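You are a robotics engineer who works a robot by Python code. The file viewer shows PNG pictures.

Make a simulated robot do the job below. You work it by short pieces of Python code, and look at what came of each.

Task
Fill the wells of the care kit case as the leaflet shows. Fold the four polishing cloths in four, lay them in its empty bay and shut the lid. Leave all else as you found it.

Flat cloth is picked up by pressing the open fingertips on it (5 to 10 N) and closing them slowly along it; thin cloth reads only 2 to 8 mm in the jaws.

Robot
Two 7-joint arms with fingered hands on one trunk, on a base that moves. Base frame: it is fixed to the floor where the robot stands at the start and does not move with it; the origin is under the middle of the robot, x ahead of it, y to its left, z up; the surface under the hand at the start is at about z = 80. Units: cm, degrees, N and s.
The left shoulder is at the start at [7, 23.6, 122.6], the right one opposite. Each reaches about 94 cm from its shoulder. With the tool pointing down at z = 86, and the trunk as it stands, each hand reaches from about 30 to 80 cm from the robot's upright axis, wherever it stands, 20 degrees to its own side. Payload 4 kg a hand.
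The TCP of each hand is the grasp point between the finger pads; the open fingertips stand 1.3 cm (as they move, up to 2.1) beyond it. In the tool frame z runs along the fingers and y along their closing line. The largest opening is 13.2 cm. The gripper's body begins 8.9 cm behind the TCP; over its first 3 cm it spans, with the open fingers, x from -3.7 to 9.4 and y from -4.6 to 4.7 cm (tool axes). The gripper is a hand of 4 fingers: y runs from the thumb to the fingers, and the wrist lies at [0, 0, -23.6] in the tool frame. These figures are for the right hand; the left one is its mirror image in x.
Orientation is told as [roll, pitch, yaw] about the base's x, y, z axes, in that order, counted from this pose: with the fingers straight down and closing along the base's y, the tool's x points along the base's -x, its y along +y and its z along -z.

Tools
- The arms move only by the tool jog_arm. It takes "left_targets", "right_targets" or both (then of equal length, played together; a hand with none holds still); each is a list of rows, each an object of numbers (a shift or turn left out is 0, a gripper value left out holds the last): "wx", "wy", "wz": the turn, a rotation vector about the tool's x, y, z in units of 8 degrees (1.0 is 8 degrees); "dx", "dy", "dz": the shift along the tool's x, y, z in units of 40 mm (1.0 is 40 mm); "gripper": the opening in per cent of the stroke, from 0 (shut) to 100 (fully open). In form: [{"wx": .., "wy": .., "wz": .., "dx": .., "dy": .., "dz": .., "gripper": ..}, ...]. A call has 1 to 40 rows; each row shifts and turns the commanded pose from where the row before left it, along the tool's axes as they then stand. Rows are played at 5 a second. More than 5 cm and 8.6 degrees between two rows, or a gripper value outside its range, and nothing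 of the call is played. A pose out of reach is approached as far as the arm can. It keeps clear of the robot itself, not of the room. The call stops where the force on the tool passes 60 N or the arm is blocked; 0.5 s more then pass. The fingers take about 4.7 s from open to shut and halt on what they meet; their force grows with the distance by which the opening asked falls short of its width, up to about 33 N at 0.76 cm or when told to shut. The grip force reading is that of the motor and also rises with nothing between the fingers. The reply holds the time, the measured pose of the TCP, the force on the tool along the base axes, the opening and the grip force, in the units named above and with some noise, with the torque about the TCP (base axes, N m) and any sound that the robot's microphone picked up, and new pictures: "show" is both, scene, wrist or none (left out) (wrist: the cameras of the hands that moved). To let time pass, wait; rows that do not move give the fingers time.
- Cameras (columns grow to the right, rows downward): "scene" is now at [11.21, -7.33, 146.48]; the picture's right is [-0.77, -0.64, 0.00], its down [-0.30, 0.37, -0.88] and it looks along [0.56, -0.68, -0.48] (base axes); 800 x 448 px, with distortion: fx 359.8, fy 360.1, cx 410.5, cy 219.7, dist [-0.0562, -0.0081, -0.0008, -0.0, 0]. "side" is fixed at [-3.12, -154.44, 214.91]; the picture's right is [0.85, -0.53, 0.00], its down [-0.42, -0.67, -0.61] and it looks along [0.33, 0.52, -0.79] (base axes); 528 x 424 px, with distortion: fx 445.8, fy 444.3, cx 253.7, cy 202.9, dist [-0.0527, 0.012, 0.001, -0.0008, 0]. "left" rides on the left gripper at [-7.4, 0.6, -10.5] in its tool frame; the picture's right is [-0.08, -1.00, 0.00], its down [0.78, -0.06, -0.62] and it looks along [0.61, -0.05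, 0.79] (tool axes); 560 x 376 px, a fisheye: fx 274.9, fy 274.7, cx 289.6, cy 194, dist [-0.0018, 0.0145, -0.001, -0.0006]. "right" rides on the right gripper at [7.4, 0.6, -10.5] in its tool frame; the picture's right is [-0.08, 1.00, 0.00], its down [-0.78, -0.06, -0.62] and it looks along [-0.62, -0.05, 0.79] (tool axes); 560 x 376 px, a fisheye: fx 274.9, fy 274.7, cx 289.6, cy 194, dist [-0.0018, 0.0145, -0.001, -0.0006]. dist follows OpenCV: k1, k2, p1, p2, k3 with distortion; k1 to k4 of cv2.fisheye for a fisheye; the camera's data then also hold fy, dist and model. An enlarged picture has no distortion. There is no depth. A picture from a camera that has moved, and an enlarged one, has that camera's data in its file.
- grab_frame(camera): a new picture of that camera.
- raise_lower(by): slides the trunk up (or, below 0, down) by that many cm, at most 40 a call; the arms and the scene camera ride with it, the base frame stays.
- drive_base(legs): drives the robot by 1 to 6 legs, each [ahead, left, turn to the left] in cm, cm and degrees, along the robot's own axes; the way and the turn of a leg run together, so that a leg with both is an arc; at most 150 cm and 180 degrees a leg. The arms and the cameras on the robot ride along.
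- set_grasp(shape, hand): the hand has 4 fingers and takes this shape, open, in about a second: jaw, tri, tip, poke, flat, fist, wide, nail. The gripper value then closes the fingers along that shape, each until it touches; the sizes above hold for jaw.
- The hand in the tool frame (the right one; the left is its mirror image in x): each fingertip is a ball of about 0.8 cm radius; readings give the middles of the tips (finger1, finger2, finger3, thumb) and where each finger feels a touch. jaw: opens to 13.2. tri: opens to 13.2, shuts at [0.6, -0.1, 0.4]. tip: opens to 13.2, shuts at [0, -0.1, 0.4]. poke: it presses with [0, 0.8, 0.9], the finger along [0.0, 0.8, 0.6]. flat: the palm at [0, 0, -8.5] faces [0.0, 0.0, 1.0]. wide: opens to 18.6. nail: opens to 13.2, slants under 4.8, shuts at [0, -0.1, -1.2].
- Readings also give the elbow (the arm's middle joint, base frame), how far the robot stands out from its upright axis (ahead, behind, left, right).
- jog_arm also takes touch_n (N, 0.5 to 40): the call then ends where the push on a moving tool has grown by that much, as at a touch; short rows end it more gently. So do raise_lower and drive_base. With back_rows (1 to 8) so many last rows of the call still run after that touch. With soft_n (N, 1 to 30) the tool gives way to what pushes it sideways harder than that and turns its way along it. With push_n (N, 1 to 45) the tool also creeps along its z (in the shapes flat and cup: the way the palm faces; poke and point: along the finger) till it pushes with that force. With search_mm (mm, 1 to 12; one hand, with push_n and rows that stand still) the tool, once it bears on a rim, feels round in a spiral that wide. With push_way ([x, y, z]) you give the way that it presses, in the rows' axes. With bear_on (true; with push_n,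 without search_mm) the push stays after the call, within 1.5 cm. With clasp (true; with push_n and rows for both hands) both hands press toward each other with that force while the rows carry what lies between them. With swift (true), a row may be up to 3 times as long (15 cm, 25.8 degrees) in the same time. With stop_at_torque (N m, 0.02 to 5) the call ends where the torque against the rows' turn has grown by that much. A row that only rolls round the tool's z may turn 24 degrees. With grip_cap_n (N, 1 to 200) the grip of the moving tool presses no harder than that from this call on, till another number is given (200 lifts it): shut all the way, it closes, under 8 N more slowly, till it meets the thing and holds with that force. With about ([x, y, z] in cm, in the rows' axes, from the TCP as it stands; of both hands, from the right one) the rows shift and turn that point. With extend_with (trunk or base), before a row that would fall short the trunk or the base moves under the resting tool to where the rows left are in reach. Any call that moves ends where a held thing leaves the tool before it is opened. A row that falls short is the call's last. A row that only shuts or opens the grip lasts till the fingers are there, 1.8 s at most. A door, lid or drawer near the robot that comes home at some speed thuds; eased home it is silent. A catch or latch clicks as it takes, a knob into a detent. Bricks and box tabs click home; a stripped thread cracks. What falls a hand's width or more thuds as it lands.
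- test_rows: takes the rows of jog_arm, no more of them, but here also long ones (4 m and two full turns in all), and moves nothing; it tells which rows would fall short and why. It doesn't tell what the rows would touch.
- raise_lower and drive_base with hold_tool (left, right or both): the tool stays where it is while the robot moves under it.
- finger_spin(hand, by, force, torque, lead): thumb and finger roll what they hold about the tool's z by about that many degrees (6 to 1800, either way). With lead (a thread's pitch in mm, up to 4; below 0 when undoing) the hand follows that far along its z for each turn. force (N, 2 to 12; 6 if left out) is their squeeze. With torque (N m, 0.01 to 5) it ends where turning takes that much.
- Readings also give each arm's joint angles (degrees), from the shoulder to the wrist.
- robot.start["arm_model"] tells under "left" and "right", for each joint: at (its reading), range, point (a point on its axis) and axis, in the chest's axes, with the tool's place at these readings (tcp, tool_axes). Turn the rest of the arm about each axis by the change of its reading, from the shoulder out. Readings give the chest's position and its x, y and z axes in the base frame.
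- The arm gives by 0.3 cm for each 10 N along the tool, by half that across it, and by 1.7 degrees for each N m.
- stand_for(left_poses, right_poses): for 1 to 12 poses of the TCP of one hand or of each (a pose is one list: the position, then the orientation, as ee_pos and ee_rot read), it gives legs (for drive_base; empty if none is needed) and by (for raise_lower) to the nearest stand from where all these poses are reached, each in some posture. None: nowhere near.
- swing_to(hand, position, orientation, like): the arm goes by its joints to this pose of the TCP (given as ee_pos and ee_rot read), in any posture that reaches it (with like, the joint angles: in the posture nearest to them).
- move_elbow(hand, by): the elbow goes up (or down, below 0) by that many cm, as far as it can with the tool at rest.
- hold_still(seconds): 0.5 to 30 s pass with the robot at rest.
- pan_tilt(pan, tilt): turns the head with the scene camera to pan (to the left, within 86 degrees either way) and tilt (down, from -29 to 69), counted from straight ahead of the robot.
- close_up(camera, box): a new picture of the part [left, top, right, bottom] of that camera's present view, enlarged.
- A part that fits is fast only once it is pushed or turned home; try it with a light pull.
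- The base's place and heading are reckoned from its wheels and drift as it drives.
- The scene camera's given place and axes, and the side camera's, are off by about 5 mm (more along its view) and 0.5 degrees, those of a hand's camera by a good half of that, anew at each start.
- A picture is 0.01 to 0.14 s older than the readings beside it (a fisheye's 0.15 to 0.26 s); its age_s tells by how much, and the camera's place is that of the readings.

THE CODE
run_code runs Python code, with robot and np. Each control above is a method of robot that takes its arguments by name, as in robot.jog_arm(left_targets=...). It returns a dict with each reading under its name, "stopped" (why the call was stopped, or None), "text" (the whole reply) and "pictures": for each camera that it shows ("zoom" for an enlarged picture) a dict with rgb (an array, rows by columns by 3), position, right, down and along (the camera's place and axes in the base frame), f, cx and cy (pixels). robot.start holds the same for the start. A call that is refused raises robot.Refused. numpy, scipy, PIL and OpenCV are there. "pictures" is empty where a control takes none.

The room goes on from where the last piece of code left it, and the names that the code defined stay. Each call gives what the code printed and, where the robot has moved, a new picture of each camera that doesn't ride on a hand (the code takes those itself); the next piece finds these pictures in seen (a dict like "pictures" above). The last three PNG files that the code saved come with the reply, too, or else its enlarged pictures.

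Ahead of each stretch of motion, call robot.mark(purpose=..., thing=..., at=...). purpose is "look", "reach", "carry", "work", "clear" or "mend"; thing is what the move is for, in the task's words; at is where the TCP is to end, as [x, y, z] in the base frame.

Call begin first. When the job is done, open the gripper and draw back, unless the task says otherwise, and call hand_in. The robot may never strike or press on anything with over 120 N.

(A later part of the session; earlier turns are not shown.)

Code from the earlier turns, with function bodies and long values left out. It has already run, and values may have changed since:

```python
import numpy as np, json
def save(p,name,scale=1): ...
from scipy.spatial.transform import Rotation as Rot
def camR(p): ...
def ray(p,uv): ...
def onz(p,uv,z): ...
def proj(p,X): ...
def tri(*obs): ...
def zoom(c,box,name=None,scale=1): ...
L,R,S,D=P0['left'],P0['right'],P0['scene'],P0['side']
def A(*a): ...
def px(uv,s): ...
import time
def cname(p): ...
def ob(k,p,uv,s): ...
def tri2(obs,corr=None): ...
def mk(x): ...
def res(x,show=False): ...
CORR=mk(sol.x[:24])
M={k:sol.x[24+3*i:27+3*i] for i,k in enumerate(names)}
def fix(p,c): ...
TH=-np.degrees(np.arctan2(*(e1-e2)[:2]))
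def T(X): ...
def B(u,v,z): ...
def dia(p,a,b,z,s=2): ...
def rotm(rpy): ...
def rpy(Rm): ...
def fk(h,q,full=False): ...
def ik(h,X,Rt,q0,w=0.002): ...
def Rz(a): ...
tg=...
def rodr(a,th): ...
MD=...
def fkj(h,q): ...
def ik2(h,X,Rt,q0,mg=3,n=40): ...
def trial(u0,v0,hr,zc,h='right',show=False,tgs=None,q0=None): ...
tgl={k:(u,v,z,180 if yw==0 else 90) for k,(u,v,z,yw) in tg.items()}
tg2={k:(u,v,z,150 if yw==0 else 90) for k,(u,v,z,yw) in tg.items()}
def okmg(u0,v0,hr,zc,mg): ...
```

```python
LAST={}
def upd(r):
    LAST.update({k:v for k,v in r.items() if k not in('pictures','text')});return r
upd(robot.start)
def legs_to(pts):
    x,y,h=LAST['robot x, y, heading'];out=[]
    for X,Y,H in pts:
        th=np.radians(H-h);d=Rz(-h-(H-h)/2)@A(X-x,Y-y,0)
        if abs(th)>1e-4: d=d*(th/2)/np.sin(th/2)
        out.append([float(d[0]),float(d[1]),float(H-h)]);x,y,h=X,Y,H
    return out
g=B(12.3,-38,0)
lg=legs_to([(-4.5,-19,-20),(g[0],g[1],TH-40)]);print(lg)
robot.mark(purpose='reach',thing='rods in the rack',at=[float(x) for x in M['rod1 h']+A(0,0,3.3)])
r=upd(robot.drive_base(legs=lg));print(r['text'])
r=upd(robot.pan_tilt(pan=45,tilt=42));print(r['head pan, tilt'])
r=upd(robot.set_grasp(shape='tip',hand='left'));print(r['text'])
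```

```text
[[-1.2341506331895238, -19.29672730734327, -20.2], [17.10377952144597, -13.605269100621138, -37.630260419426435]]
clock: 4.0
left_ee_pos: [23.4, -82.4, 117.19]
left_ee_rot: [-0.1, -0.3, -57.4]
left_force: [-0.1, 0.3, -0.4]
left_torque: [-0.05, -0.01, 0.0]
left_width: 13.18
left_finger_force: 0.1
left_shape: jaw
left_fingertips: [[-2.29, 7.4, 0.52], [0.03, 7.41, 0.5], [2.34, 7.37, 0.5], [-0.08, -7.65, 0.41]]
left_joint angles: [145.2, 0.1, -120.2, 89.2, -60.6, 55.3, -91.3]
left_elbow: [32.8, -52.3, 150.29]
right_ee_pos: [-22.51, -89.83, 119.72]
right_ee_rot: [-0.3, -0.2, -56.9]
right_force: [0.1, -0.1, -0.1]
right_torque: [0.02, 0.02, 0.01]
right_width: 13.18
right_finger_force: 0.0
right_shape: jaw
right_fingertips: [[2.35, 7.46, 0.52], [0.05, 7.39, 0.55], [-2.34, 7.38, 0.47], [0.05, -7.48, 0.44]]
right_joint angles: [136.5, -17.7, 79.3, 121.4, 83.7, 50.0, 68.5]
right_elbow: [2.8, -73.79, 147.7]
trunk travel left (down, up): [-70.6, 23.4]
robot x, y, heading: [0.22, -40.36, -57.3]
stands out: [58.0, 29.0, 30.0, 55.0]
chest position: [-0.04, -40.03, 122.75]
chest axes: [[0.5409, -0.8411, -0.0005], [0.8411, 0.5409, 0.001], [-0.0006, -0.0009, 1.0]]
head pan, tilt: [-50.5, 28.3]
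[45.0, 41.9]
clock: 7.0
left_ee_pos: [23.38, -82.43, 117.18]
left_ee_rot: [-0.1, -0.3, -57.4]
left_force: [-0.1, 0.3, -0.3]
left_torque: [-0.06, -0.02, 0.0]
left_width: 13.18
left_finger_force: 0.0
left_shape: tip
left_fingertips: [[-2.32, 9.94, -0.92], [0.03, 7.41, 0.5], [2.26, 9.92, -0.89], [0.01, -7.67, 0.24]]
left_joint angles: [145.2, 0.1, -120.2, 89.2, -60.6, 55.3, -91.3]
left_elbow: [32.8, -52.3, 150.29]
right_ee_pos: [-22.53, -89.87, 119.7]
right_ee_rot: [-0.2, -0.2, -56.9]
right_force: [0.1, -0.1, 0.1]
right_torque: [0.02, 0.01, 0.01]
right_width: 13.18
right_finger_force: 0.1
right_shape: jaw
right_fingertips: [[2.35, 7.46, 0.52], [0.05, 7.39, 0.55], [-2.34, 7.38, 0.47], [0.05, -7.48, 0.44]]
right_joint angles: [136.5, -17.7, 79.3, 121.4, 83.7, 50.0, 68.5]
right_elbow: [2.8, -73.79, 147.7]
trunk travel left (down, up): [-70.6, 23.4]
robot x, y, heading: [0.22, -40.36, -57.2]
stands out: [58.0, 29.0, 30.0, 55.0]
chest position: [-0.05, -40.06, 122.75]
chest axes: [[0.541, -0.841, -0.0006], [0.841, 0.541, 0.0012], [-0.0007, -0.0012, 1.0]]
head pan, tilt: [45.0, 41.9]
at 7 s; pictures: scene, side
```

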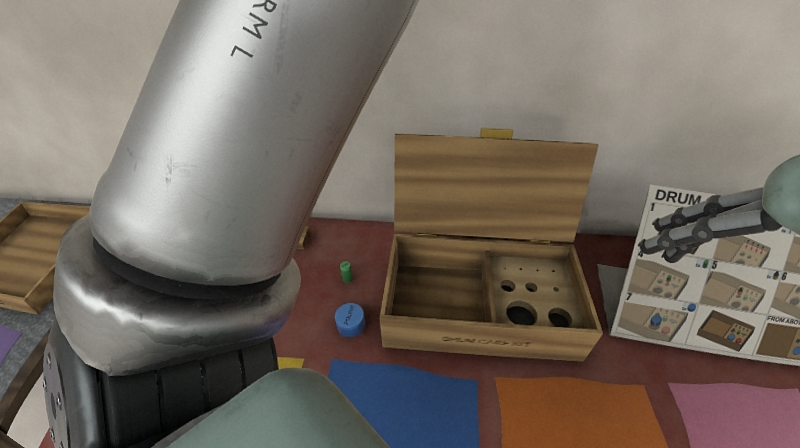

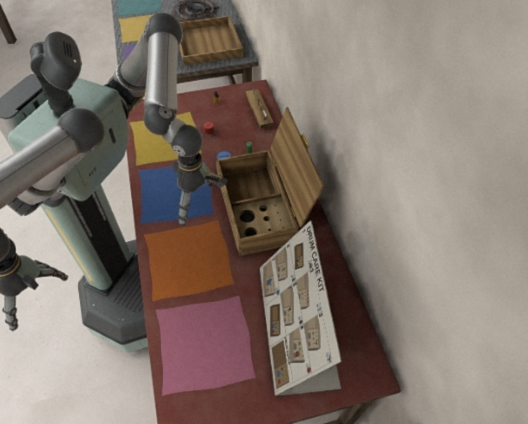

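```python
# mount corrections in each camera's own frame
MC={}
for c,p in (('scene',S),('left',L),('right',R)):
    Rc=camR(p);MC[c]=(Rc.T@CORR[c][0]@Rc,Rc.T@CORR[c][1])
def cz(c,box,name=None,scale=1,raw=False):
    # corrected close-up
    base=robot.grab_frame(camera=c)['pictures'][c]
    p=robot.close_up(camera=c,box=[float(b) for b in box])['pictures']['zoom']
    if name: save(p,name,scale)
    p=dict(p);p['base']={k:v for k,v in base.items() if k!='rgb'};p['cam']=c
    if raw: return p
    return cfix(p)
def cfix(p):
    c=p['cam']
    if c=='side': return fix(p,'side')
    Rc=camR(p['base']);Rw=Rc@MC[c][0]@Rc.T;q=dict(p);q['position']=p['position']+Rc@MC[c][1]
    for k in('right','down','along'): q[k]=Rw@p[k]
    return q
def gf(c,name=None,scale=1):
    p=dict(robot.grab_frame(camera=c)['pictures'][c])
    if name: save(p,name,scale)
    p['base']={k:v for k,v in p.items() if k!='rgb'};p['cam']=c
    return cfix(p)
H1=cz('scene',[470,235,620,345],'a.png',1.5)
H2=cz('scene',[610,175,800,375],'b.png',1.5)
H3=cz('scene',[320,115,620,375],'c.png',1.5)
for k in ['rod1','rod2','rod3','rod4','key','BR top','FR top']: print(k,(proj(H1,M[k])+0.5)*1.5-0.5)
```

```text
rod1 [343.83 196.02]
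rod2 [441.15 202.78]
rod3 [540.05 210.43]
rod4 [639.31 216.3 ]
key [655.4  326.52]
BR top [761.36  59.99]
FR top [945.32 600.8 ]
at 7 s; pictures: a.png, b.png, c.png
```

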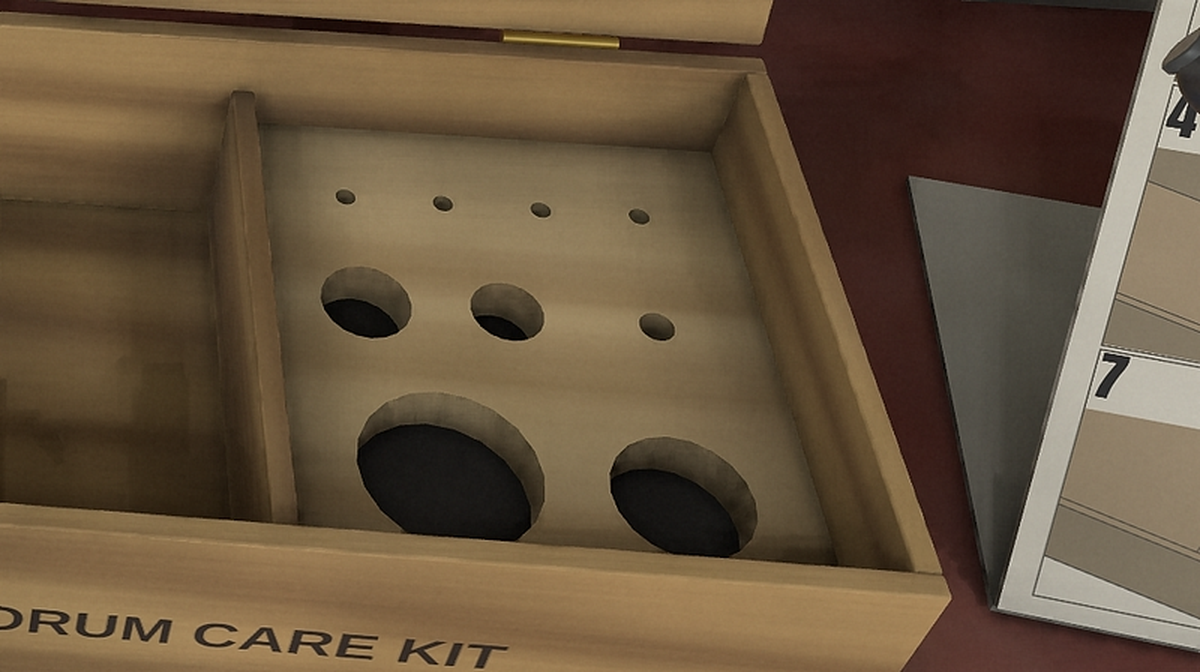

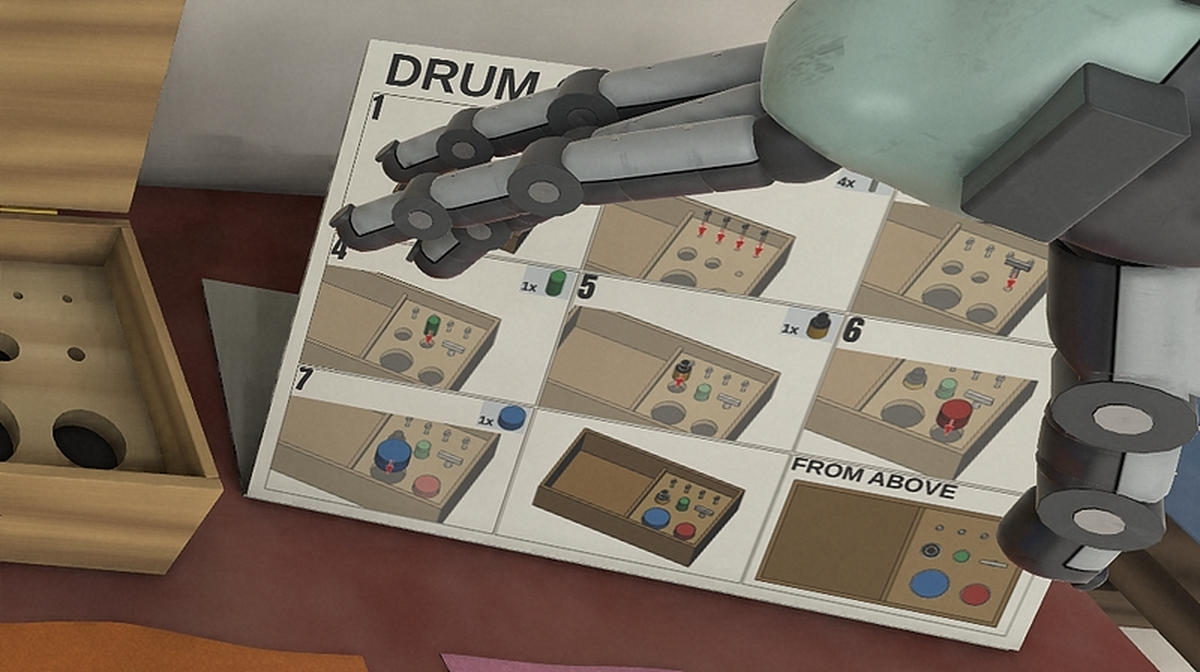

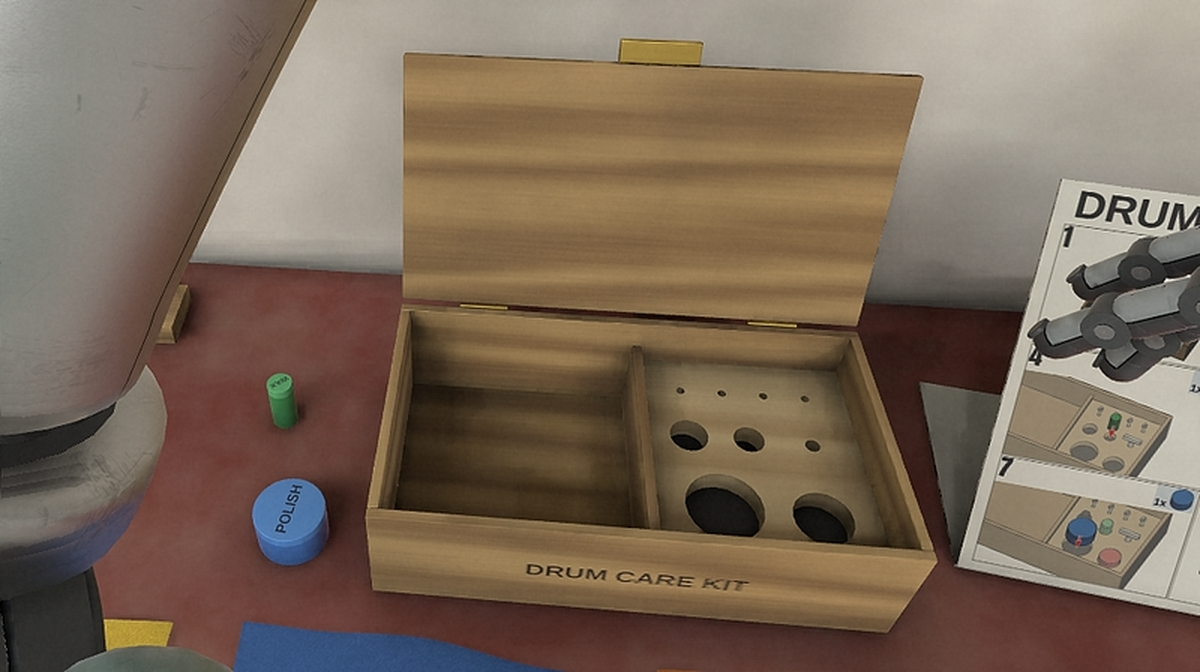

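```python
from scipy.spatial.transform import Slerp
from scipy.interpolate import PchipInterpolator
def pose(h): return A(*LAST[h+'_ee_pos']),rotm(LAST[h+'_ee_rot'])
def RY(yw): return rotm([0,0,TH+yw])
CMD={}
def cur(h): return CMD.get(h) or pose(h)
def rows_from(h,poses,grips=None,start=None):
    X,Rm=start or cur(h);rows=[]
    for i,(X2,R2) in enumerate(poses):
        d=Rm.T@(X2-X)/4;w=np.degrees(Rot.from_matrix(Rm.T@R2).as_rotvec())/8
        row=dict(dx=float(d[0]),dy=float(d[1]),dz=float(d[2]),wx=float(w[0]),wy=float(w[1]),wz=float(w[2]))
        if grips is not None and grips[i] is not None: row['gripper']=float(grips[i])
        rows.append(row);X,Rm=X2,R2
    return rows
def dense(start,wps,rnd=3.0,N=600):
    # polyline through waypoints with rounded corners; returns positions, rotations
    Xs=np.array([start[0]]+[w[0] for w in wps]);Rs=Rot.from_matrix(np.array([start[1]]+[w[1] for w in wps]))
    ang=np.degrees((Rs[:-1].inv()*Rs[1:]).magnitude())
    seg=np.maximum(np.maximum(np.linalg.norm(np.diff(Xs,axis=0),axis=1),ang*0.55),1e-3);s=np.r_[0,np.cumsum(seg)]
    ss=np.linspace(0,s[-1],N);P=np.stack([np.interp(ss,s,Xs[:,i]) for i in range(3)],1)
    for j in range(1,len(s)-1):
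        rr=min(rnd if np.isscalar(rnd) else rnd[j-1],seg[j-1]/2,seg[j]/2)
        if rr<1e-2: continue
        m=np.abs(ss-s[j])<rr;t=((ss[m]-s[j])/rr+1)/2
        a=Xs[j]+(Xs[j-1]-Xs[j])*rr/seg[j-1];b=Xs[j]+(Xs[j+1]-Xs[j])*rr/seg[j]
        P[m]=((1-t)**2)[:,None]*a+(2*t*(1-t))[:,None]*Xs[j]+(t**2)[:,None]*b
    return ss,P,Slerp(s,Rs)(np.clip(ss,0,s[-1]))
def prof(Ltot,v,n=None,acc=1.3):
    if n is None:
        n=1
        while True:
            w=np.minimum(np.minimum(np.arange(1,n+1),np.arange(n,0,-1))*acc,v)
            if w.sum()>=Ltot: break
            n+=1
    w=np.minimum(np.minimum(np.arange(1,n+1),np.arange(n,0,-1))*acc,v)
    return np.cumsum(w)/w.sum()
def plan(h,wps,v=4.2,rnd=3.0,n=None,start=None,acc=1.3):
    ss,P,Rr=dense(start or cur(h),wps,rnd);f=prof(ss[-1],v,n,acc)*ss[-1]
    sl=Slerp(ss,Rr)
    return [(np.array([np.interp(x,ss,P[:,i]) for i in range(3)]),sl(min(x,ss[-1])).as_matrix()) for x in f]
def brief(r,hs=('left',)):
    s='t=%s stopped=%s'%(r['clock'],r['stopped'])
    for h in hs: s+='\n %s T=%s rot=%s F=%s w=%s gf=%s q=%s'%(h,T(A(*r[h+'_ee_pos'])),A(*r[h+'_ee_rot'])-A(0,0,TH),T(A(*r[h+'_force'])),r[h+'_width'],r[h+'_finger_force'],np.round(r[h+'_joint angles']).astype(int))
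    known=('clock','left_','right_','trunk travel','robot x','stands out','chest ','head pan')
    ex=[l for l in r['text'].split('\n') if not l.startswith(known) or 'touch' in l]
    print(s,*ex,sep='\n ')
def jog(h,poses,grips=None,quiet=False,**kw):
    r=upd(robot.jog_arm(**{h+'_targets':rows_from(h,poses,grips)},**kw))
    if r['stopped'] or any(k in kw for k in('push_n','soft_n','search_mm')) or np.linalg.norm(pose(h)[0]-poses[-1][0])>0.6: CMD.pop(h,None)
    else: CMD[h]=poses[-1]
    if not quiet: brief(r,(h,))
    return r
def go(h,wps,grip=None,v=4.2,rnd=3.0,gat=0,n=None,acc=1.3,**kw):
    ps=plan(h,wps,v,rnd,n,acc=acc);g=None
    if grip is not None: g=[None]*len(ps);g[min(gat,len(ps)-1)]=grip
    return jog(h,ps,g,**kw)
def test(h,wps,**kw):
    ps=plan(h,wps,**kw);r=robot.test_rows(**{h+'_targets':rows_from(h,ps)});print(len(ps),'rows:',r['text']);return r
def pct(w): return float(np.clip(w/13.2*100,0,100))
def mark(purpose,thing,at): robot.mark(purpose=purpose,thing=thing,at=[round(float(x),2) for x in at])
print(T(pose('left')[0]))
wp=[(B(62,-35,110),RY(45)),(B(83,0.3,94),RY(125))]
test('left',wp)
```

```text
[ 47.25 -71.48 117.18]
24 rows: left hand would fall short: row 13, 14, 15, 16, 17, 18, 19, 20, 21 (row 13: joint 1, 3, 5 at its end (1 is at the shoulder); short by 1.9 cm and 4.0 degrees; another posture of the arm reaches the last pose; with extend_with the robot looks for a place from which the rows are in reach)
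left fingertips at the last pose, as now bent (base frame): [[69.1, -25.5, 94.7], [72.2, -27.0, 93.3], [70.5, -29.9, 94.7], [86.5, -22.5, 93.5]]
at 7 s; pictures: scene, side
```

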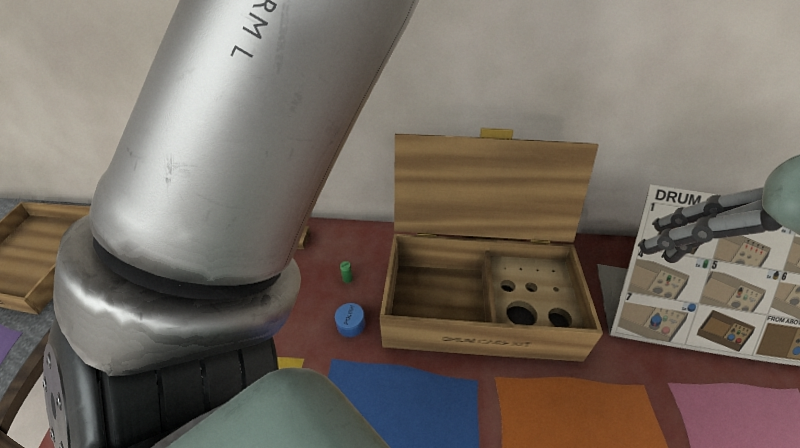

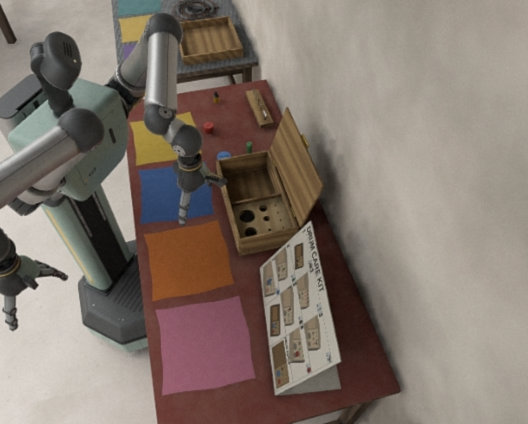

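```python
def tseq(h,segs):
    s=cur(h);allp=[]
    for wps in segs:
        allp+=wps
    r=robot.test_rows(**{h+'_targets':rows_from(h,allp)});print(r['text'].split('\nleft fingertips')[0].split('\nright fingertips')[0]);return r
for wp in ([(B(64,-50,101),RY(30)),(B(71,-22,96),RY(80)),(B(83,0.3,93),RY(125))],
           [(B(66,-52,99),RY(30)),(B(73,-22,95),RY(80)),(B(83,0.3,92),RY(125))]):
    test('left',wp)
    r=tseq('left',[wp,[(B(85.1,.3,86),RY(125)),(B(85.1,.3,92),RY(125)),(B(72,-22,97),RY(125)),(B(72,-45,98),RY(125)),(B(75.6,-65.4,96),RY(125)),(B(75.6,-65.4,90),RY(125)),(B(75.6,-65.4,96),RY(125)),(B(72,-45,98),RY(125)),(B(72,-22,97),RY(125)),(B(84.7,12.3,92),RY(125))]])
print(r.keys())
```

```text
25 rows: left hand would fall short: row 16, 17, 18, 19, 20, 21 (row 16: joint 3, 5 at its end (1 is at the shoulder); short by 2.9 cm and 5.0 degrees; another posture of the arm reaches the last pose; with extend_with the robot looks for a place from which the rows are in reach)
left fingertips at the last pose, as now bent (base frame): [[69.1, -25.5, 93.8], [72.2, -26.9, 92.4], [70.5, -29.9, 93.8], [86.5, -22.4, 92.6]]
left hand would fall short: row 2, 3, 4, 5, 6, 7, 12, 13 (row 2: joint 3, 5 at its end (1 is at the shoulder); short by 9.6 cm and 16.0 degrees; another posture of the arm reaches the last pose; with extend_with the robot looks for a place from which the rows are in reach)
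25 rows: left hand would fall short: row 17, 18, 19, 20, 21 (row 17: joint 3, 5 at its end (1 is at the shoulder); short by 4.2 cm and 7.0 degrees; another posture of the arm reaches the last pose; with extend_with the robot looks for a place from which the rows are in reach)
left fingertips at the last pose, as now bent (base frame): [[69.1, -25.5, 92.8], [72.2, -27.0, 91.4], [70.5, -29.9, 92.8], [86.5, -22.5, 91.6]]
left hand would fall short: row 2, 3, 4, 5, 6, 7, 12, 13 (row 2: joint 3, 5 at its end (1 is at the shoulder); short by 7.9 cm and 12.0 degrees; another posture of the arm reaches the last pose; with extend_with the robot looks for a place from which the rows are in reach)
dict_keys(['stopped', 'text', 'left hand would fall short', 'left fingertips at the last pose, as now bent (base frame)', 'pictures'])
at 7 s; pictures: scene, side
```

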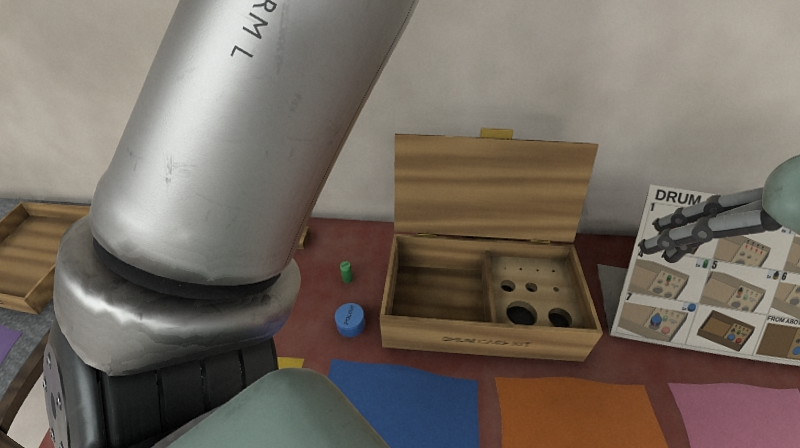

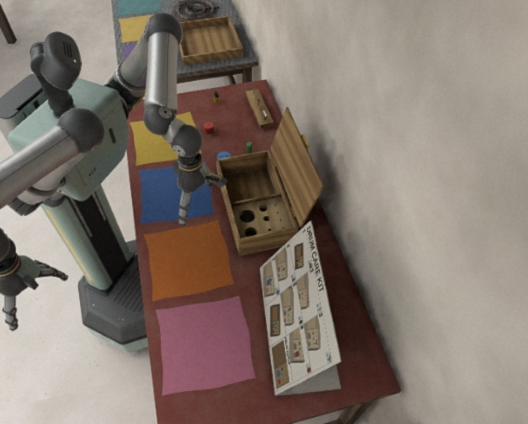

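```python
def chest(zc=None):
    c=A(*LAST['chest position']);Rc=np.array(LAST['chest axes']).T
    if zc is not None: c=A(c[0],c[1],zc)
    return c,Rc
def ikw(h,X,Rt,q0,zc=None,mg=3,ch=None):
    c,Rc=ch or chest(zc);return ik2(h,Rc.T@(X-c),Rc.T@Rt,q0,mg)
def margin(h,q): rg=MD[h]['rg'];return np.minimum(q-rg[:,0],rg[:,1]-q)
def center(h,X,Rt,q,zc=None,it=25,ch=None):
    # climb along the null space to the best least joint margin
    c,Rc=ch or chest(zc);Xc,Rtc=Rc.T@(X-c),Rc.T@Rt;rg=MD[h]['rg']
    q,e=ik2(h,Xc,Rtc,q,0)
    if e>0.1: return q,-e
    cost=lambda q:np.sum(np.exp(-margin(h,q)/6));stp=6
    for i in range(it):
        n=np.linalg.svd(fkj(h,q)[3])[2][-1];best=None
        for s in(stp,-stp):
            q2,e2=ik2(h,Xc,Rtc,q+s*n,0,n=8)
            if e2<0.1 and cost(q2)<cost(q)-1e-5: best=q2
        if best is None:
            stp/=2
            if stp<1: break
        else: q=best
    return q,margin(h,q).min()
path=[(75.6,-65.4,90),(75.6,-65.4,96),(73,-52,97),(72,-40,97),(72,-30,96),(73,-22,95),(77,-12,93),(81,-5,92),(85,0.3,92),(85,0.3,86),(84.7,12.3,92),(84.7,12.3,86)]
for zc in (122.7,128,133,138):
    q=A(106,32,-123,75,-70,19,40);print('zc',zc)
    for p in path:
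        q,m=center('left',B(*p),RY(125),q,zc);print('  ',p,q.round(0),round(m,1))
```

```text
zc 122.7
   (75.6, -65.4, 90) [ 104.   15. -128.   62.  -66.   28.   32.] 18.3
   (75.6, -65.4, 96) [ 111.   15. -130.   63.  -68.   34.   32.] 16.1
   (73, -52, 97) [ 122.   38. -131.   96.  -68.   23.   38.] 15.9
   (72, -40, 97) [ 131.   58. -134.  111.  -75.   16.   32.] 9.1
   (72, -30, 96) [ 142.   75. -142.  116.  -84.   10.   20.] 0.0
   (73, -22, 95) [ 142.   80. -147.  108.  -84.    7.    8.] -4.4
   (77, -12, 93) [ 138.   85. -147.   85.  -84.    5.  -17.] -6.4
   (81, -5, 92) [ 136.   85. -147.   66.  -84.    8.  -36.] -4.9
   (85, 0.3, 92) [ 134.   83. -147.   51.  -84.   12.  -49.] -2.0
   (85, 0.3, 86) [ 102.   90. -114.   59.  -80.    6.  -46.] 4.2
   (84.7, 12.3, 92) [ 109.   78. -139.   19.  -84.   30.  -75.] 0.3
   (84.7, 12.3, 86) [  94.   80. -129.   25.  -74.   32.  -66.] 10.0
zc 128
   (75.6, -65.4, 90) [  98.   15. -125.   58.  -64.   23.   31.] 19.6
   (75.6, -65.4, 96) [ 105.   16. -128.   62.  -66.   28.   32.] 17.9
   (73, -52, 97) [ 114.   39. -128.   95.  -67.   17.   38.] 17.5
   (72, -40, 97) [ 121.   59. -131.  110.  -72.   10.   32.] 12.1
   (72, -30, 96) [ 128.   77. -135.  115.  -79.    4.   20.] 4.6
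   (73, -22, 95) [ 141.   87. -147.  110.  -84.    0.    6.] -1.4
   (77, -12, 93) [ -4. 115. -33. 103. -49.  17.  -3.] 32.3
   (81, -5, 92) [ -9. 113. -35.  88. -46.  24. -13.] 34.3
   (85, 0.3, 92) [-23. 111. -27.  71. -45.  33. -21.] 36.2
   (85, 0.3, 86) [-39. 105. -13.  67. -43.  30. -22.] 27.3
   (84.7, 12.3, 92) [-31. 107. -34.  52. -36.  48. -28.] 35.1
   (84.7, 12.3, 86) [-54. 105. -24.  50. -18.  48. -15.] 12.4
zc 133
   (75.6, -65.4, 90) [  91.   14. -124.   53.  -63.   21.   28.] 21.4
   (75.6, -65.4, 96) [  99.   15. -126.   59.  -64.   24.   31.] 19.5
   (73, -52, 97) [ 107.   39. -126.   93.  -64.   12.   37.] 19.7
   (72, -40, 97) [ 112.   60. -128.  108.  -69.    4.   30.] 15.4
   (72, -30, 96) [ 114.   77. -129.  112.  -74.   -1.   18.] 10.2
   (73, -22, 95) [  95.   90. -107.  110.  -78.   -4.    4.] 5.6
   (77, -12, 93) [-13. 110. -29. 100. -46.  13.  -3.] 36.9
   (81, -5, 92) [-18. 108. -29.  85. -43.  21. -13.] 39.0
   (85, 0.3, 92) [-35. 106. -16.  67. -44.  30. -22.] 31.0
   (85, 0.3, 86) [-60. 109.  -8.  64. -25.  33.  -9.] 6.2
   (84.7, 12.3, 92) [-49. 105. -26.  50. -22.  48. -18.] 17.2
   (84.7, 12.3, 86) [-66. 106. -23.  52.   1.  46.   1.] -2.2
zc 138
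   (75.6, -65.4, 90) [  84.   11. -122.   44.  -62.   18.   24.] 22.2
   (75.6, -65.4, 96) [  93.   14. -124.   54.  -63.   21.   29.] 21.1
   (73, -52, 97) [  99.   39. -123.   89.  -63.    7.   34.] 21.2
   (72, -40, 97) [ 101.   59. -124.  105.  -65.   -0.   28.] 18.8
   (72, -30, 96) [ 100.   76. -123.  109.  -68.   -5.   16.] 16.2
   (73, -22, 95) [  92.   87. -114.  106.  -69.   -6.    3.] 15.2
   (77, -12, 93) [-19. 100. -20.  95. -50.   7.  -8.] 34.1
   (81, -5, 92) [-31.  99. -13.  79. -47.  16. -19.] 35.0
   (85, 0.3, 92) [-56. 108.  -9.  65. -29.  33. -12.] 10.4
   (85, 0.3, 86) [-66. 114. -18.  67.  -3.  34.   6.] -3.4
   (84.7, 12.3, 92) [-66. 105. -19.  50.  -5.  47.  -5.] -1.1
   (84.7, 12.3, 86) [-66. 103. -19.  55.  -5.  45.  -5.] -6.5
at 7 s; pictures: none, as the robot has not moved
```

```python
rg_full=MD['left']['rg'].copy()
MD['left']['rg'][1,1]=92
path=[(75.6,-65.4,90),(75.6,-65.4,96),(72,-40,97),(73,-29,96),(74,-21,93),(79,-9,92),(85,0.3,92),(85,0.3,86),(84.7,12.3,92),(84.7,12.3,86)]
def score(u0,v0,hr,zc,path=path,show=False,Rt=None,floor=0):
    ch=(B(u0,v0,zc),Rz(TH+hr));q=A(106,20,-123,70,-70,19,40);w=99
    for p in path:
        q,m=center('left',B(*p[:3]),RY(125) if Rt is None else Rt,q,ch=ch,it=10);w=min(w,m)
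        if show: print('  ',p,q.round(0),round(m,1))
        elif w<floor: return w
    return w
t0=time.time();out=[]
for hr in (-15,-22,-29,-36):
  for u0 in (12,16,20,24):
    for v0 in (-46,-42,-38,-34):
      for zc in (123,129,135):
        out.append((score(u0,v0,hr,zc),u0,v0,hr,zc))
out.sort(reverse=True);print(np.array(out[:15]),time.time()-t0)
```

```text
[[ 15.85  24.   -46.   -15.   135.  ]
 [ 14.35  20.   -42.   -22.   135.  ]
 [ 12.82  20.   -46.   -15.   129.  ]
 [ 12.08  16.   -42.   -22.   129.  ]
 [ 11.41  16.   -38.   -29.   135.  ]
 [ 10.98  20.   -46.   -22.   135.  ]
 [ 10.9   16.   -42.   -22.   135.  ]
 [ 10.73  24.   -46.   -15.   129.  ]
 [ 10.73  12.   -38.   -29.   129.  ]
 [  9.81  24.   -42.   -15.   129.  ]
 [  9.72  20.   -38.   -22.   129.  ]
 [  9.54  20.   -42.   -22.   129.  ]
 [  8.89  24.   -38.   -22.   135.  ]
 [  8.56  24.   -42.   -22.   135.  ]
 [  8.27  20.   -46.   -15.   135.  ]] 7.102242469787598
at 7 s; pictures: none, as the robot has not moved
```

```python
P_other={'wax':[(71,-60,90),(71,-45,97),(73,-29,96),(74.3,-21.4,93),(74.3,-21.4,85)],
'bottle':[(71,-55,90),(71,-45,97),(73,-29,96),(75,-15,92),(73,0,90),(67.5,14,90),(67.5,14,85)],
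'grease':[(64,-64,88),(66,-45,95),(70,-28,95),(69,-15,90),(60.5,-4.8,88),(60.5,-4.8,84)],
'polish':[(65,-57,88),(66,-45,95),(66,-29,95),(63.2,-24.5,92),(63.2,-24.5,84)]}
for c in [(20,-42,-22,135),(18,-42,-22,133),(16,-42,-22,131),(16,-38,-29,135),(14,-38,-29,132),(20,-44,-17,133),(17,-40,-24,135),(18,-41,-20,135)]:
    print(c,round(score(*c,floor=-99),1),{k:round(score(*c,path=p,floor=-99),1) for k,p in P_other.items()})
score(18,-41,-22,134,show=True)
for k,p in P_other.items(): print(k);score(18,-41,-22,134,path=p,show=True)
```

```text
(20, -42, -22, 135) 14.3 {'wax': np.float64(17.9), 'bottle': np.float64(-4.7), 'grease': np.float64(-4.2), 'polish': np.float64(13.2)}
(18, -42, -22, 133) 16.1 {'wax': np.float64(16.4), 'bottle': np.float64(-4.0), 'grease': np.float64(-4.1), 'polish': np.float64(14.6)}
(16, -42, -22, 131) 14.4 {'wax': np.float64(15.6), 'bottle': np.float64(-3.2), 'grease': np.float64(-3.9), 'polish': np.float64(14.7)}
(16, -38, -29, 135) 11.4 {'wax': np.float64(17.3), 'bottle': np.float64(-6.0), 'grease': np.float64(-4.9), 'polish': np.float64(16.6)}
(14, -38, -29, 132) 13.0 {'wax': np.float64(15.0), 'bottle': np.float64(-5.6), 'grease': np.float64(-5.3), 'polish': np.float64(14.5)}
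(20, -44, -17, 133) 13.3 {'wax': np.float64(17.3), 'bottle': np.float64(-2.4), 'grease': np.float64(-2.8), 'polish': np.float64(14.0)}
(17, -40, -24, 135) 12.6 {'wax': np.float64(18.3), 'bottle': np.float64(-4.0), 'grease': np.float64(-3.3), 'polish': np.float64(17.4)}
(18, -41, -20, 135) 7.8 {'wax': np.float64(18.9), 'bottle': np.float64(-2.4), 'grease': np.float64(-1.7), 'polish': np.float64(18.0)}
   (75.6, -65.4, 90) [  88.  -10. -124.   43.  -64.   22.   26.] 13.2
   (75.6, -65.4, 96) [  97.   -8. -125.   52.  -64.   27.   31.] 15.4
   (72, -40, 97) [ 107.   37. -124.  107.  -63.    6.   35.] 20.8
   (73, -29, 96) [ 107.   55. -126.  112.  -66.    1.   21.] 17.7
   (74, -21, 93) [ 103.   66. -125.  108.  -66.   -2.    7.] 17.6
   (79, -9, 92) [ 101.   74. -124.   92.  -67.    2.  -16.] 17.3
   (85, 0.3, 92) [  97.   70. -124.   66.  -66.   13.  -35.] 18.5
   (85, 0.3, 86) [  83.   67. -117.   60.  -59.   13.  -35.] 24.8
   (84.7, 12.3, 92) [  89.   68. -124.   42.  -66.   25.  -54.] 18.5
   (84.7, 12.3, 86) [  75.   63. -119.   32.  -58.   30.  -53.] 25.7
wax
   (71, -60, 90) [  93.    4. -121.   74.  -61.   11.   39.] 23.4
   (71, -45, 97) [ 106.   29. -124.  104.  -62.    8.   40.] 22.3
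   (73, -29, 96) [ 107.   54. -126.  112.  -66.    1.   21.] 18.0
   (74.3, -21.4, 93) [ 103.   65. -125.  108.  -66.   -2.    8.] 18.0
   (74.3, -21.4, 85) [  86.   62. -118.  100.  -59.   -7.    3.] 24.9
bottle
   (71, -55, 90) [  94.   12. -122.   84.  -60.    8.   40.] 24.2
   (71, -45, 97) [ 106.   29. -124.  104.  -61.    8.   40.] 22.5
   (73, -29, 96) [ 107.   54. -127.  112.  -66.    2.   21.] 18.1
   (75, -15, 92) [ 102.   73. -125.  104.  -66.   -2.   -3.] 17.6
   (73, 0, 90) [ 75.  90. -99.  95. -67.  -2. -28.] 2.1
   (67.5, 14, 90) [ 64.  92. -94.  72. -66.  10. -51.] -3.8
   (67.5, 14, 85) [ 52.  92. -93.  76. -52.  11. -46.] -1.9
grease
   (64, -64, 88) [  90.   -3. -120.   76.  -61.    7.   47.] 20.0
   (66, -45, 95) [ 104.   28. -123.  112.  -61.    2.   47.] 23.0
   (70, -28, 95) [ 106.   58. -126.  117.  -66.   -2.   23.] 17.6
   (69, -15, 90) [  98.   79. -125.  115.  -65.   -9.    0.] 13.3
   (60.5, -4.8, 88) [ 55.  92. -89. 117. -63. -14. -11.] -3.3
   (60.5, -4.8, 84) [ 47.  92. -89. 115. -52. -15. -15.] -1.6
polish
   (65, -57, 88) [  92.    8. -121.   89.  -59.    3.   48.] 25.0
   (66, -45, 95) [ 104.   29. -123.  112.  -61.    2.   47.] 22.6
   (66, -29, 95) [ 106.   57. -127.  125.  -66.   -5.   31.] 17.7
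   (63.2, -24.5, 92) [ 100.   67. -125.  128.  -67.  -13.   25.] 15.7
   (63.2, -24.5, 84) [  81.   64. -118.  119.  -59.  -20.   17.] 24.9
at 7 s; pictures: none, as the robot has not moved
```

```python
MD['left']['rg'][:]=rg_full
g=B(18,-42,0)
mark('reach','rods in the rack',M['rod4 top'])
r=upd(robot.drive_base(legs=legs_to([(g[0],g[1],TH-22)])));brief(r)
r=upd(robot.raise_lower(by=10.3));brief(r)
r=upd(robot.pan_tilt(pan=18,tilt=48));print(r['robot x, y, heading'],T(A(*r['chest position'])))
CMD.clear()
wp=[(B(68,-42,106),RY(35)),(B(73,-20,97),RY(80)),(B(83,0.3,93),RY(125))]
test('left',wp)
r=tseq('left',[wp,[(B(85.1,.3,86),RY(125)),(B(85.1,.3,92),RY(125)),(B(72,-22,97),RY(125)),(B(72,-45,98),RY(125)),(B(75.6,-65.4,96),RY(125)),(B(75.6,-65.4,90),RY(125)),(B(75.6,-65.4,96),RY(125)),(B(72,-45,98),RY(125)),(B(72,-22,97),RY(125)),(B(84.7,12.3,92),RY(125)),(B(84.7,12.3,86),RY(125))]])
```

```text
t=8.5 stopped=None
 left T=[ 61.06 -62.97 117.24] rot=[ -0.1   -0.3  -22.37] F=[-0.09  0.29 -0.1 ] w=13.18 gf=0.1 q=[ 145    0 -120   89  -61   55  -91]
t=10.3 stopped=None
 left T=[ 61.29 -63.05 127.38] rot=[ -0.1   -0.2  -22.37] F=[-0.37  0.51  0.6 ] w=13.18 gf=0.0 q=[ 145    0 -120   89  -60   55  -91]
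[4.37, -45.39, -39.6] [ 17.83 -41.74 133.07]
22 rows: every row is in reach
left fingertips at the last pose, as now bent (base frame): [[68.6, -25.7, 94.0], [72.1, -27.0, 92.3], [70.0, -30.1, 94.0], [86.4, -22.5, 92.4]]
every row is in reach
at 12 s; pictures: scene, side
```

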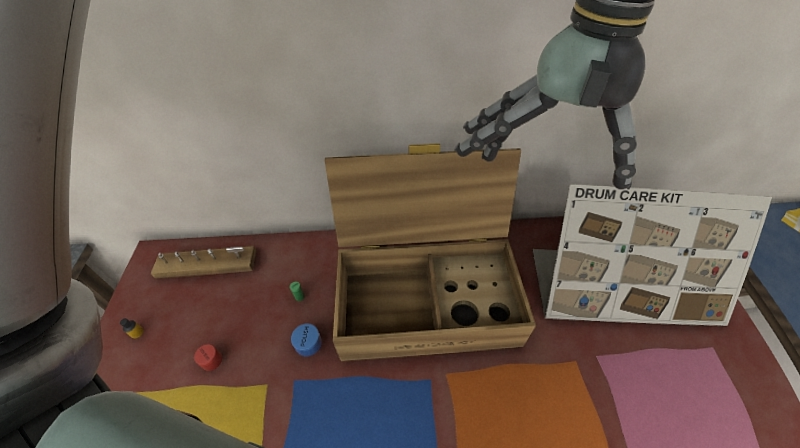

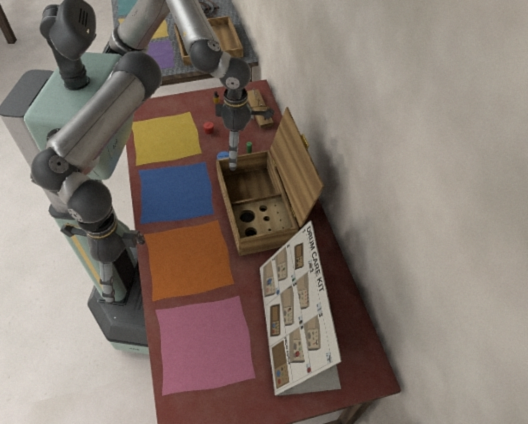

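```python
H1=cz('scene',[425,245,535,335],'a.png',1.5)
H2=cz('scene',[545,180,775,330],'b.png',1.8)
H3=cz('scene',[145,230,265,290],'c.png',1.5)
def pp(p,X,s): return ((proj(p,X)+0.5)*s-0.5).round(1)
for k in ['rod1','rod2','rod3','rod4','key']: print(k,pp(H1,M[k],1.5))
for k in ['rod1 h','rod2 h','rod3 h','rod4 h','key h','rod2 top','rod4 top']: print(k,pp(H3,M[k],1.5))
```

```text
rod1 [343.1 177.8]
rod2 [453.4 170.7]
rod3 [564.5 164.4]
rod4 [674.5 156.1]
key [696.8 292.6]
rod1 h [220.6 360.4]
rod2 h [381.8 344.8]
rod3 h [542.4 331. ]
rod4 h [703.3 317.5]
key h [942.7 296.4]
rod2 top [314.9 265.4]
rod4 top [646.2 237.1]
at 12 s; pictures: a.png, b.png, c.png
```

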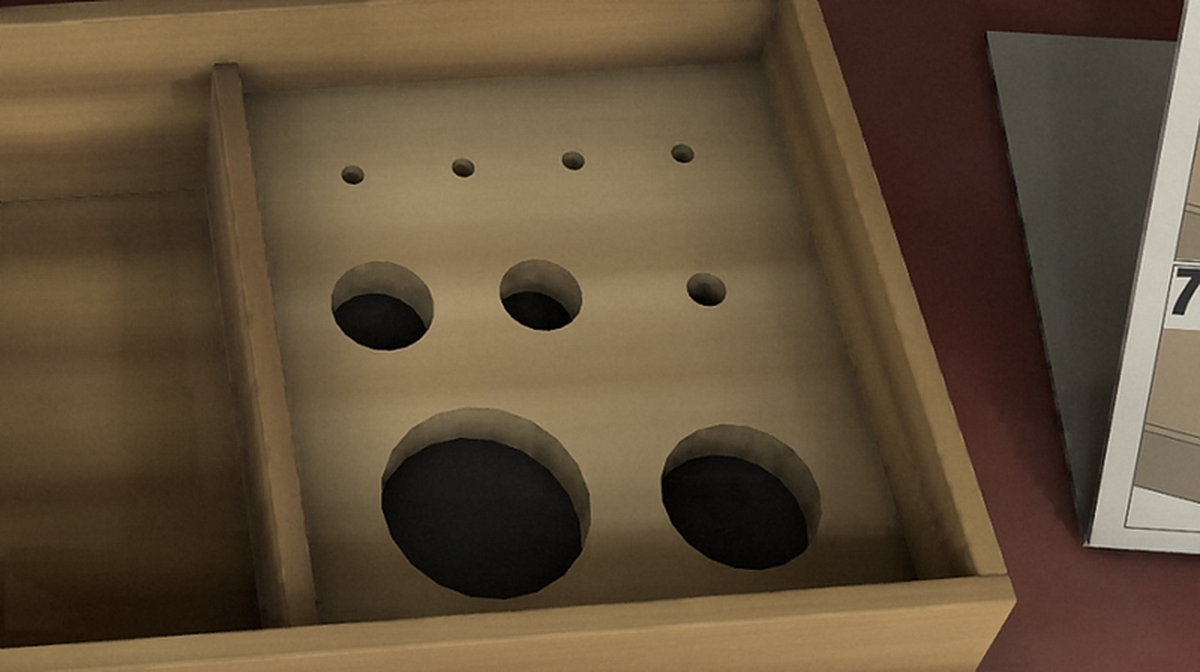

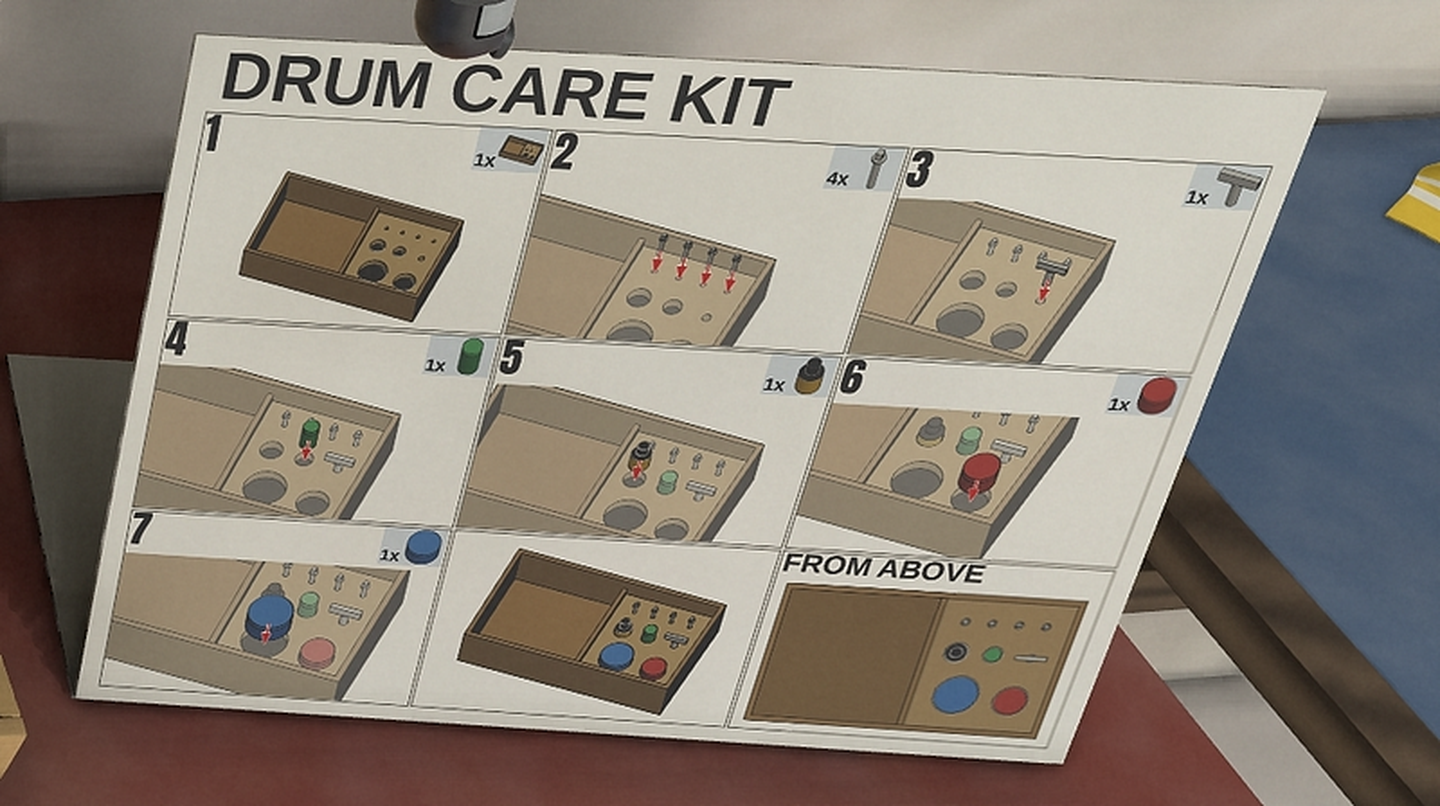

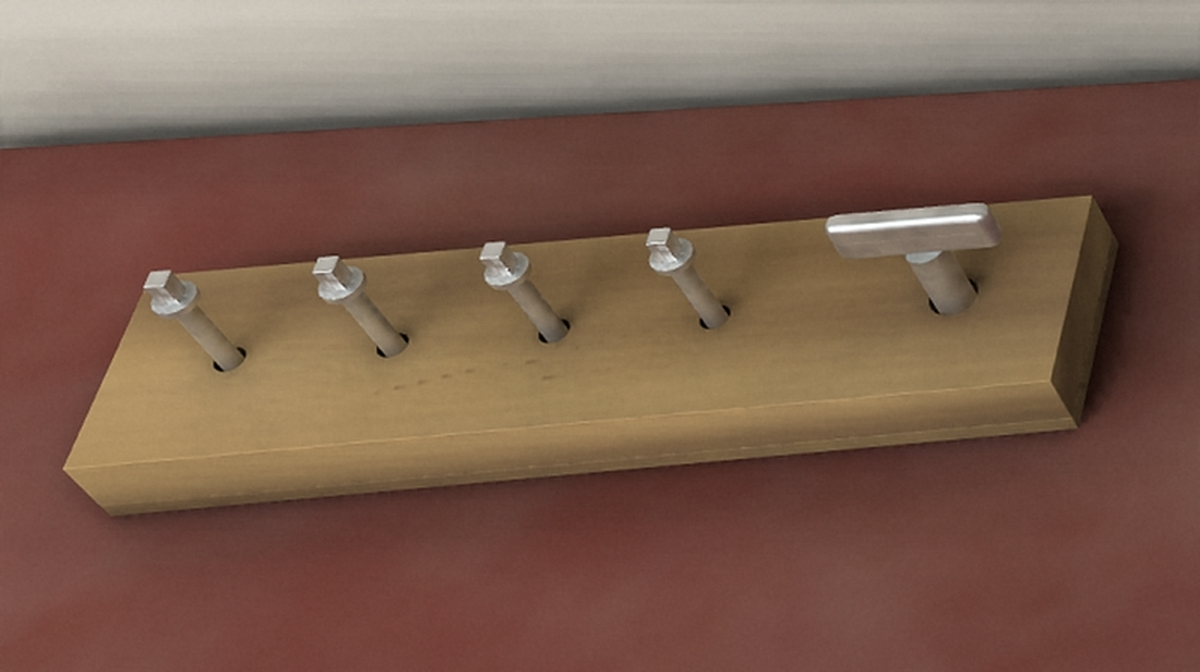

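```python
OFF=B(0.1,-0.27,0)
wp=[(B(68,-42,107),RY(25)),(B(74,-18,98),RY(65)),(M['rod4 top']+OFF+A(0,0,7),RY(92)),(M['rod4 top']+OFF+A(0,0,3.5),RY(92))]
test('left',wp)
mark('reach','rod',M['rod4 top']+OFF)
r=go('left',wp,grip=pct(2.2));print(r['left_fingertips'])
G1=gf('left','a.png',2)
u=proj(cz('scene',[0,0,800,448]),pose('left')[0]);G0=gf('scene');u=proj(G0,pose('left')[0])
G2=cz('scene',[u[0]-70,u[1]-75,u[0]+70,u[1]+30],'b.png',1.5)
u=proj(fix(D,'side'),pose('left')[0]);G3=cz('side',[u[0]-44,u[1]-50,u[0]+44,u[1]+22],'c.png',2)
```

```text
22 rows: every row is in reach
left fingertips at the last pose, as now bent (base frame): [[71.9, -20.8, 90.8], [74.1, -23.8, 89.1], [70.7, -25.2, 90.8], [88.5, -27.9, 89.3]]
t=16.9 stopped=None
 left T=[85.26 -0.06 89.65] rot=[ 0.1   0.2  91.93] F=[-0.02  0.73  0.2 ] w=2.14 gf=0.0 q=[  94   69 -124   64  -63   14  -68]
 left joints allow a turn about the tool's z of: [110.0, -250.0]
[[-2.25, 10.17, -0.95], [-0.03, 1.74, 0.52], [2.31, 10.15, -0.95], [-0.02, -2.08, 0.29]]
at 17 s; pictures: scene, side, a.png, b.png, c.png
```

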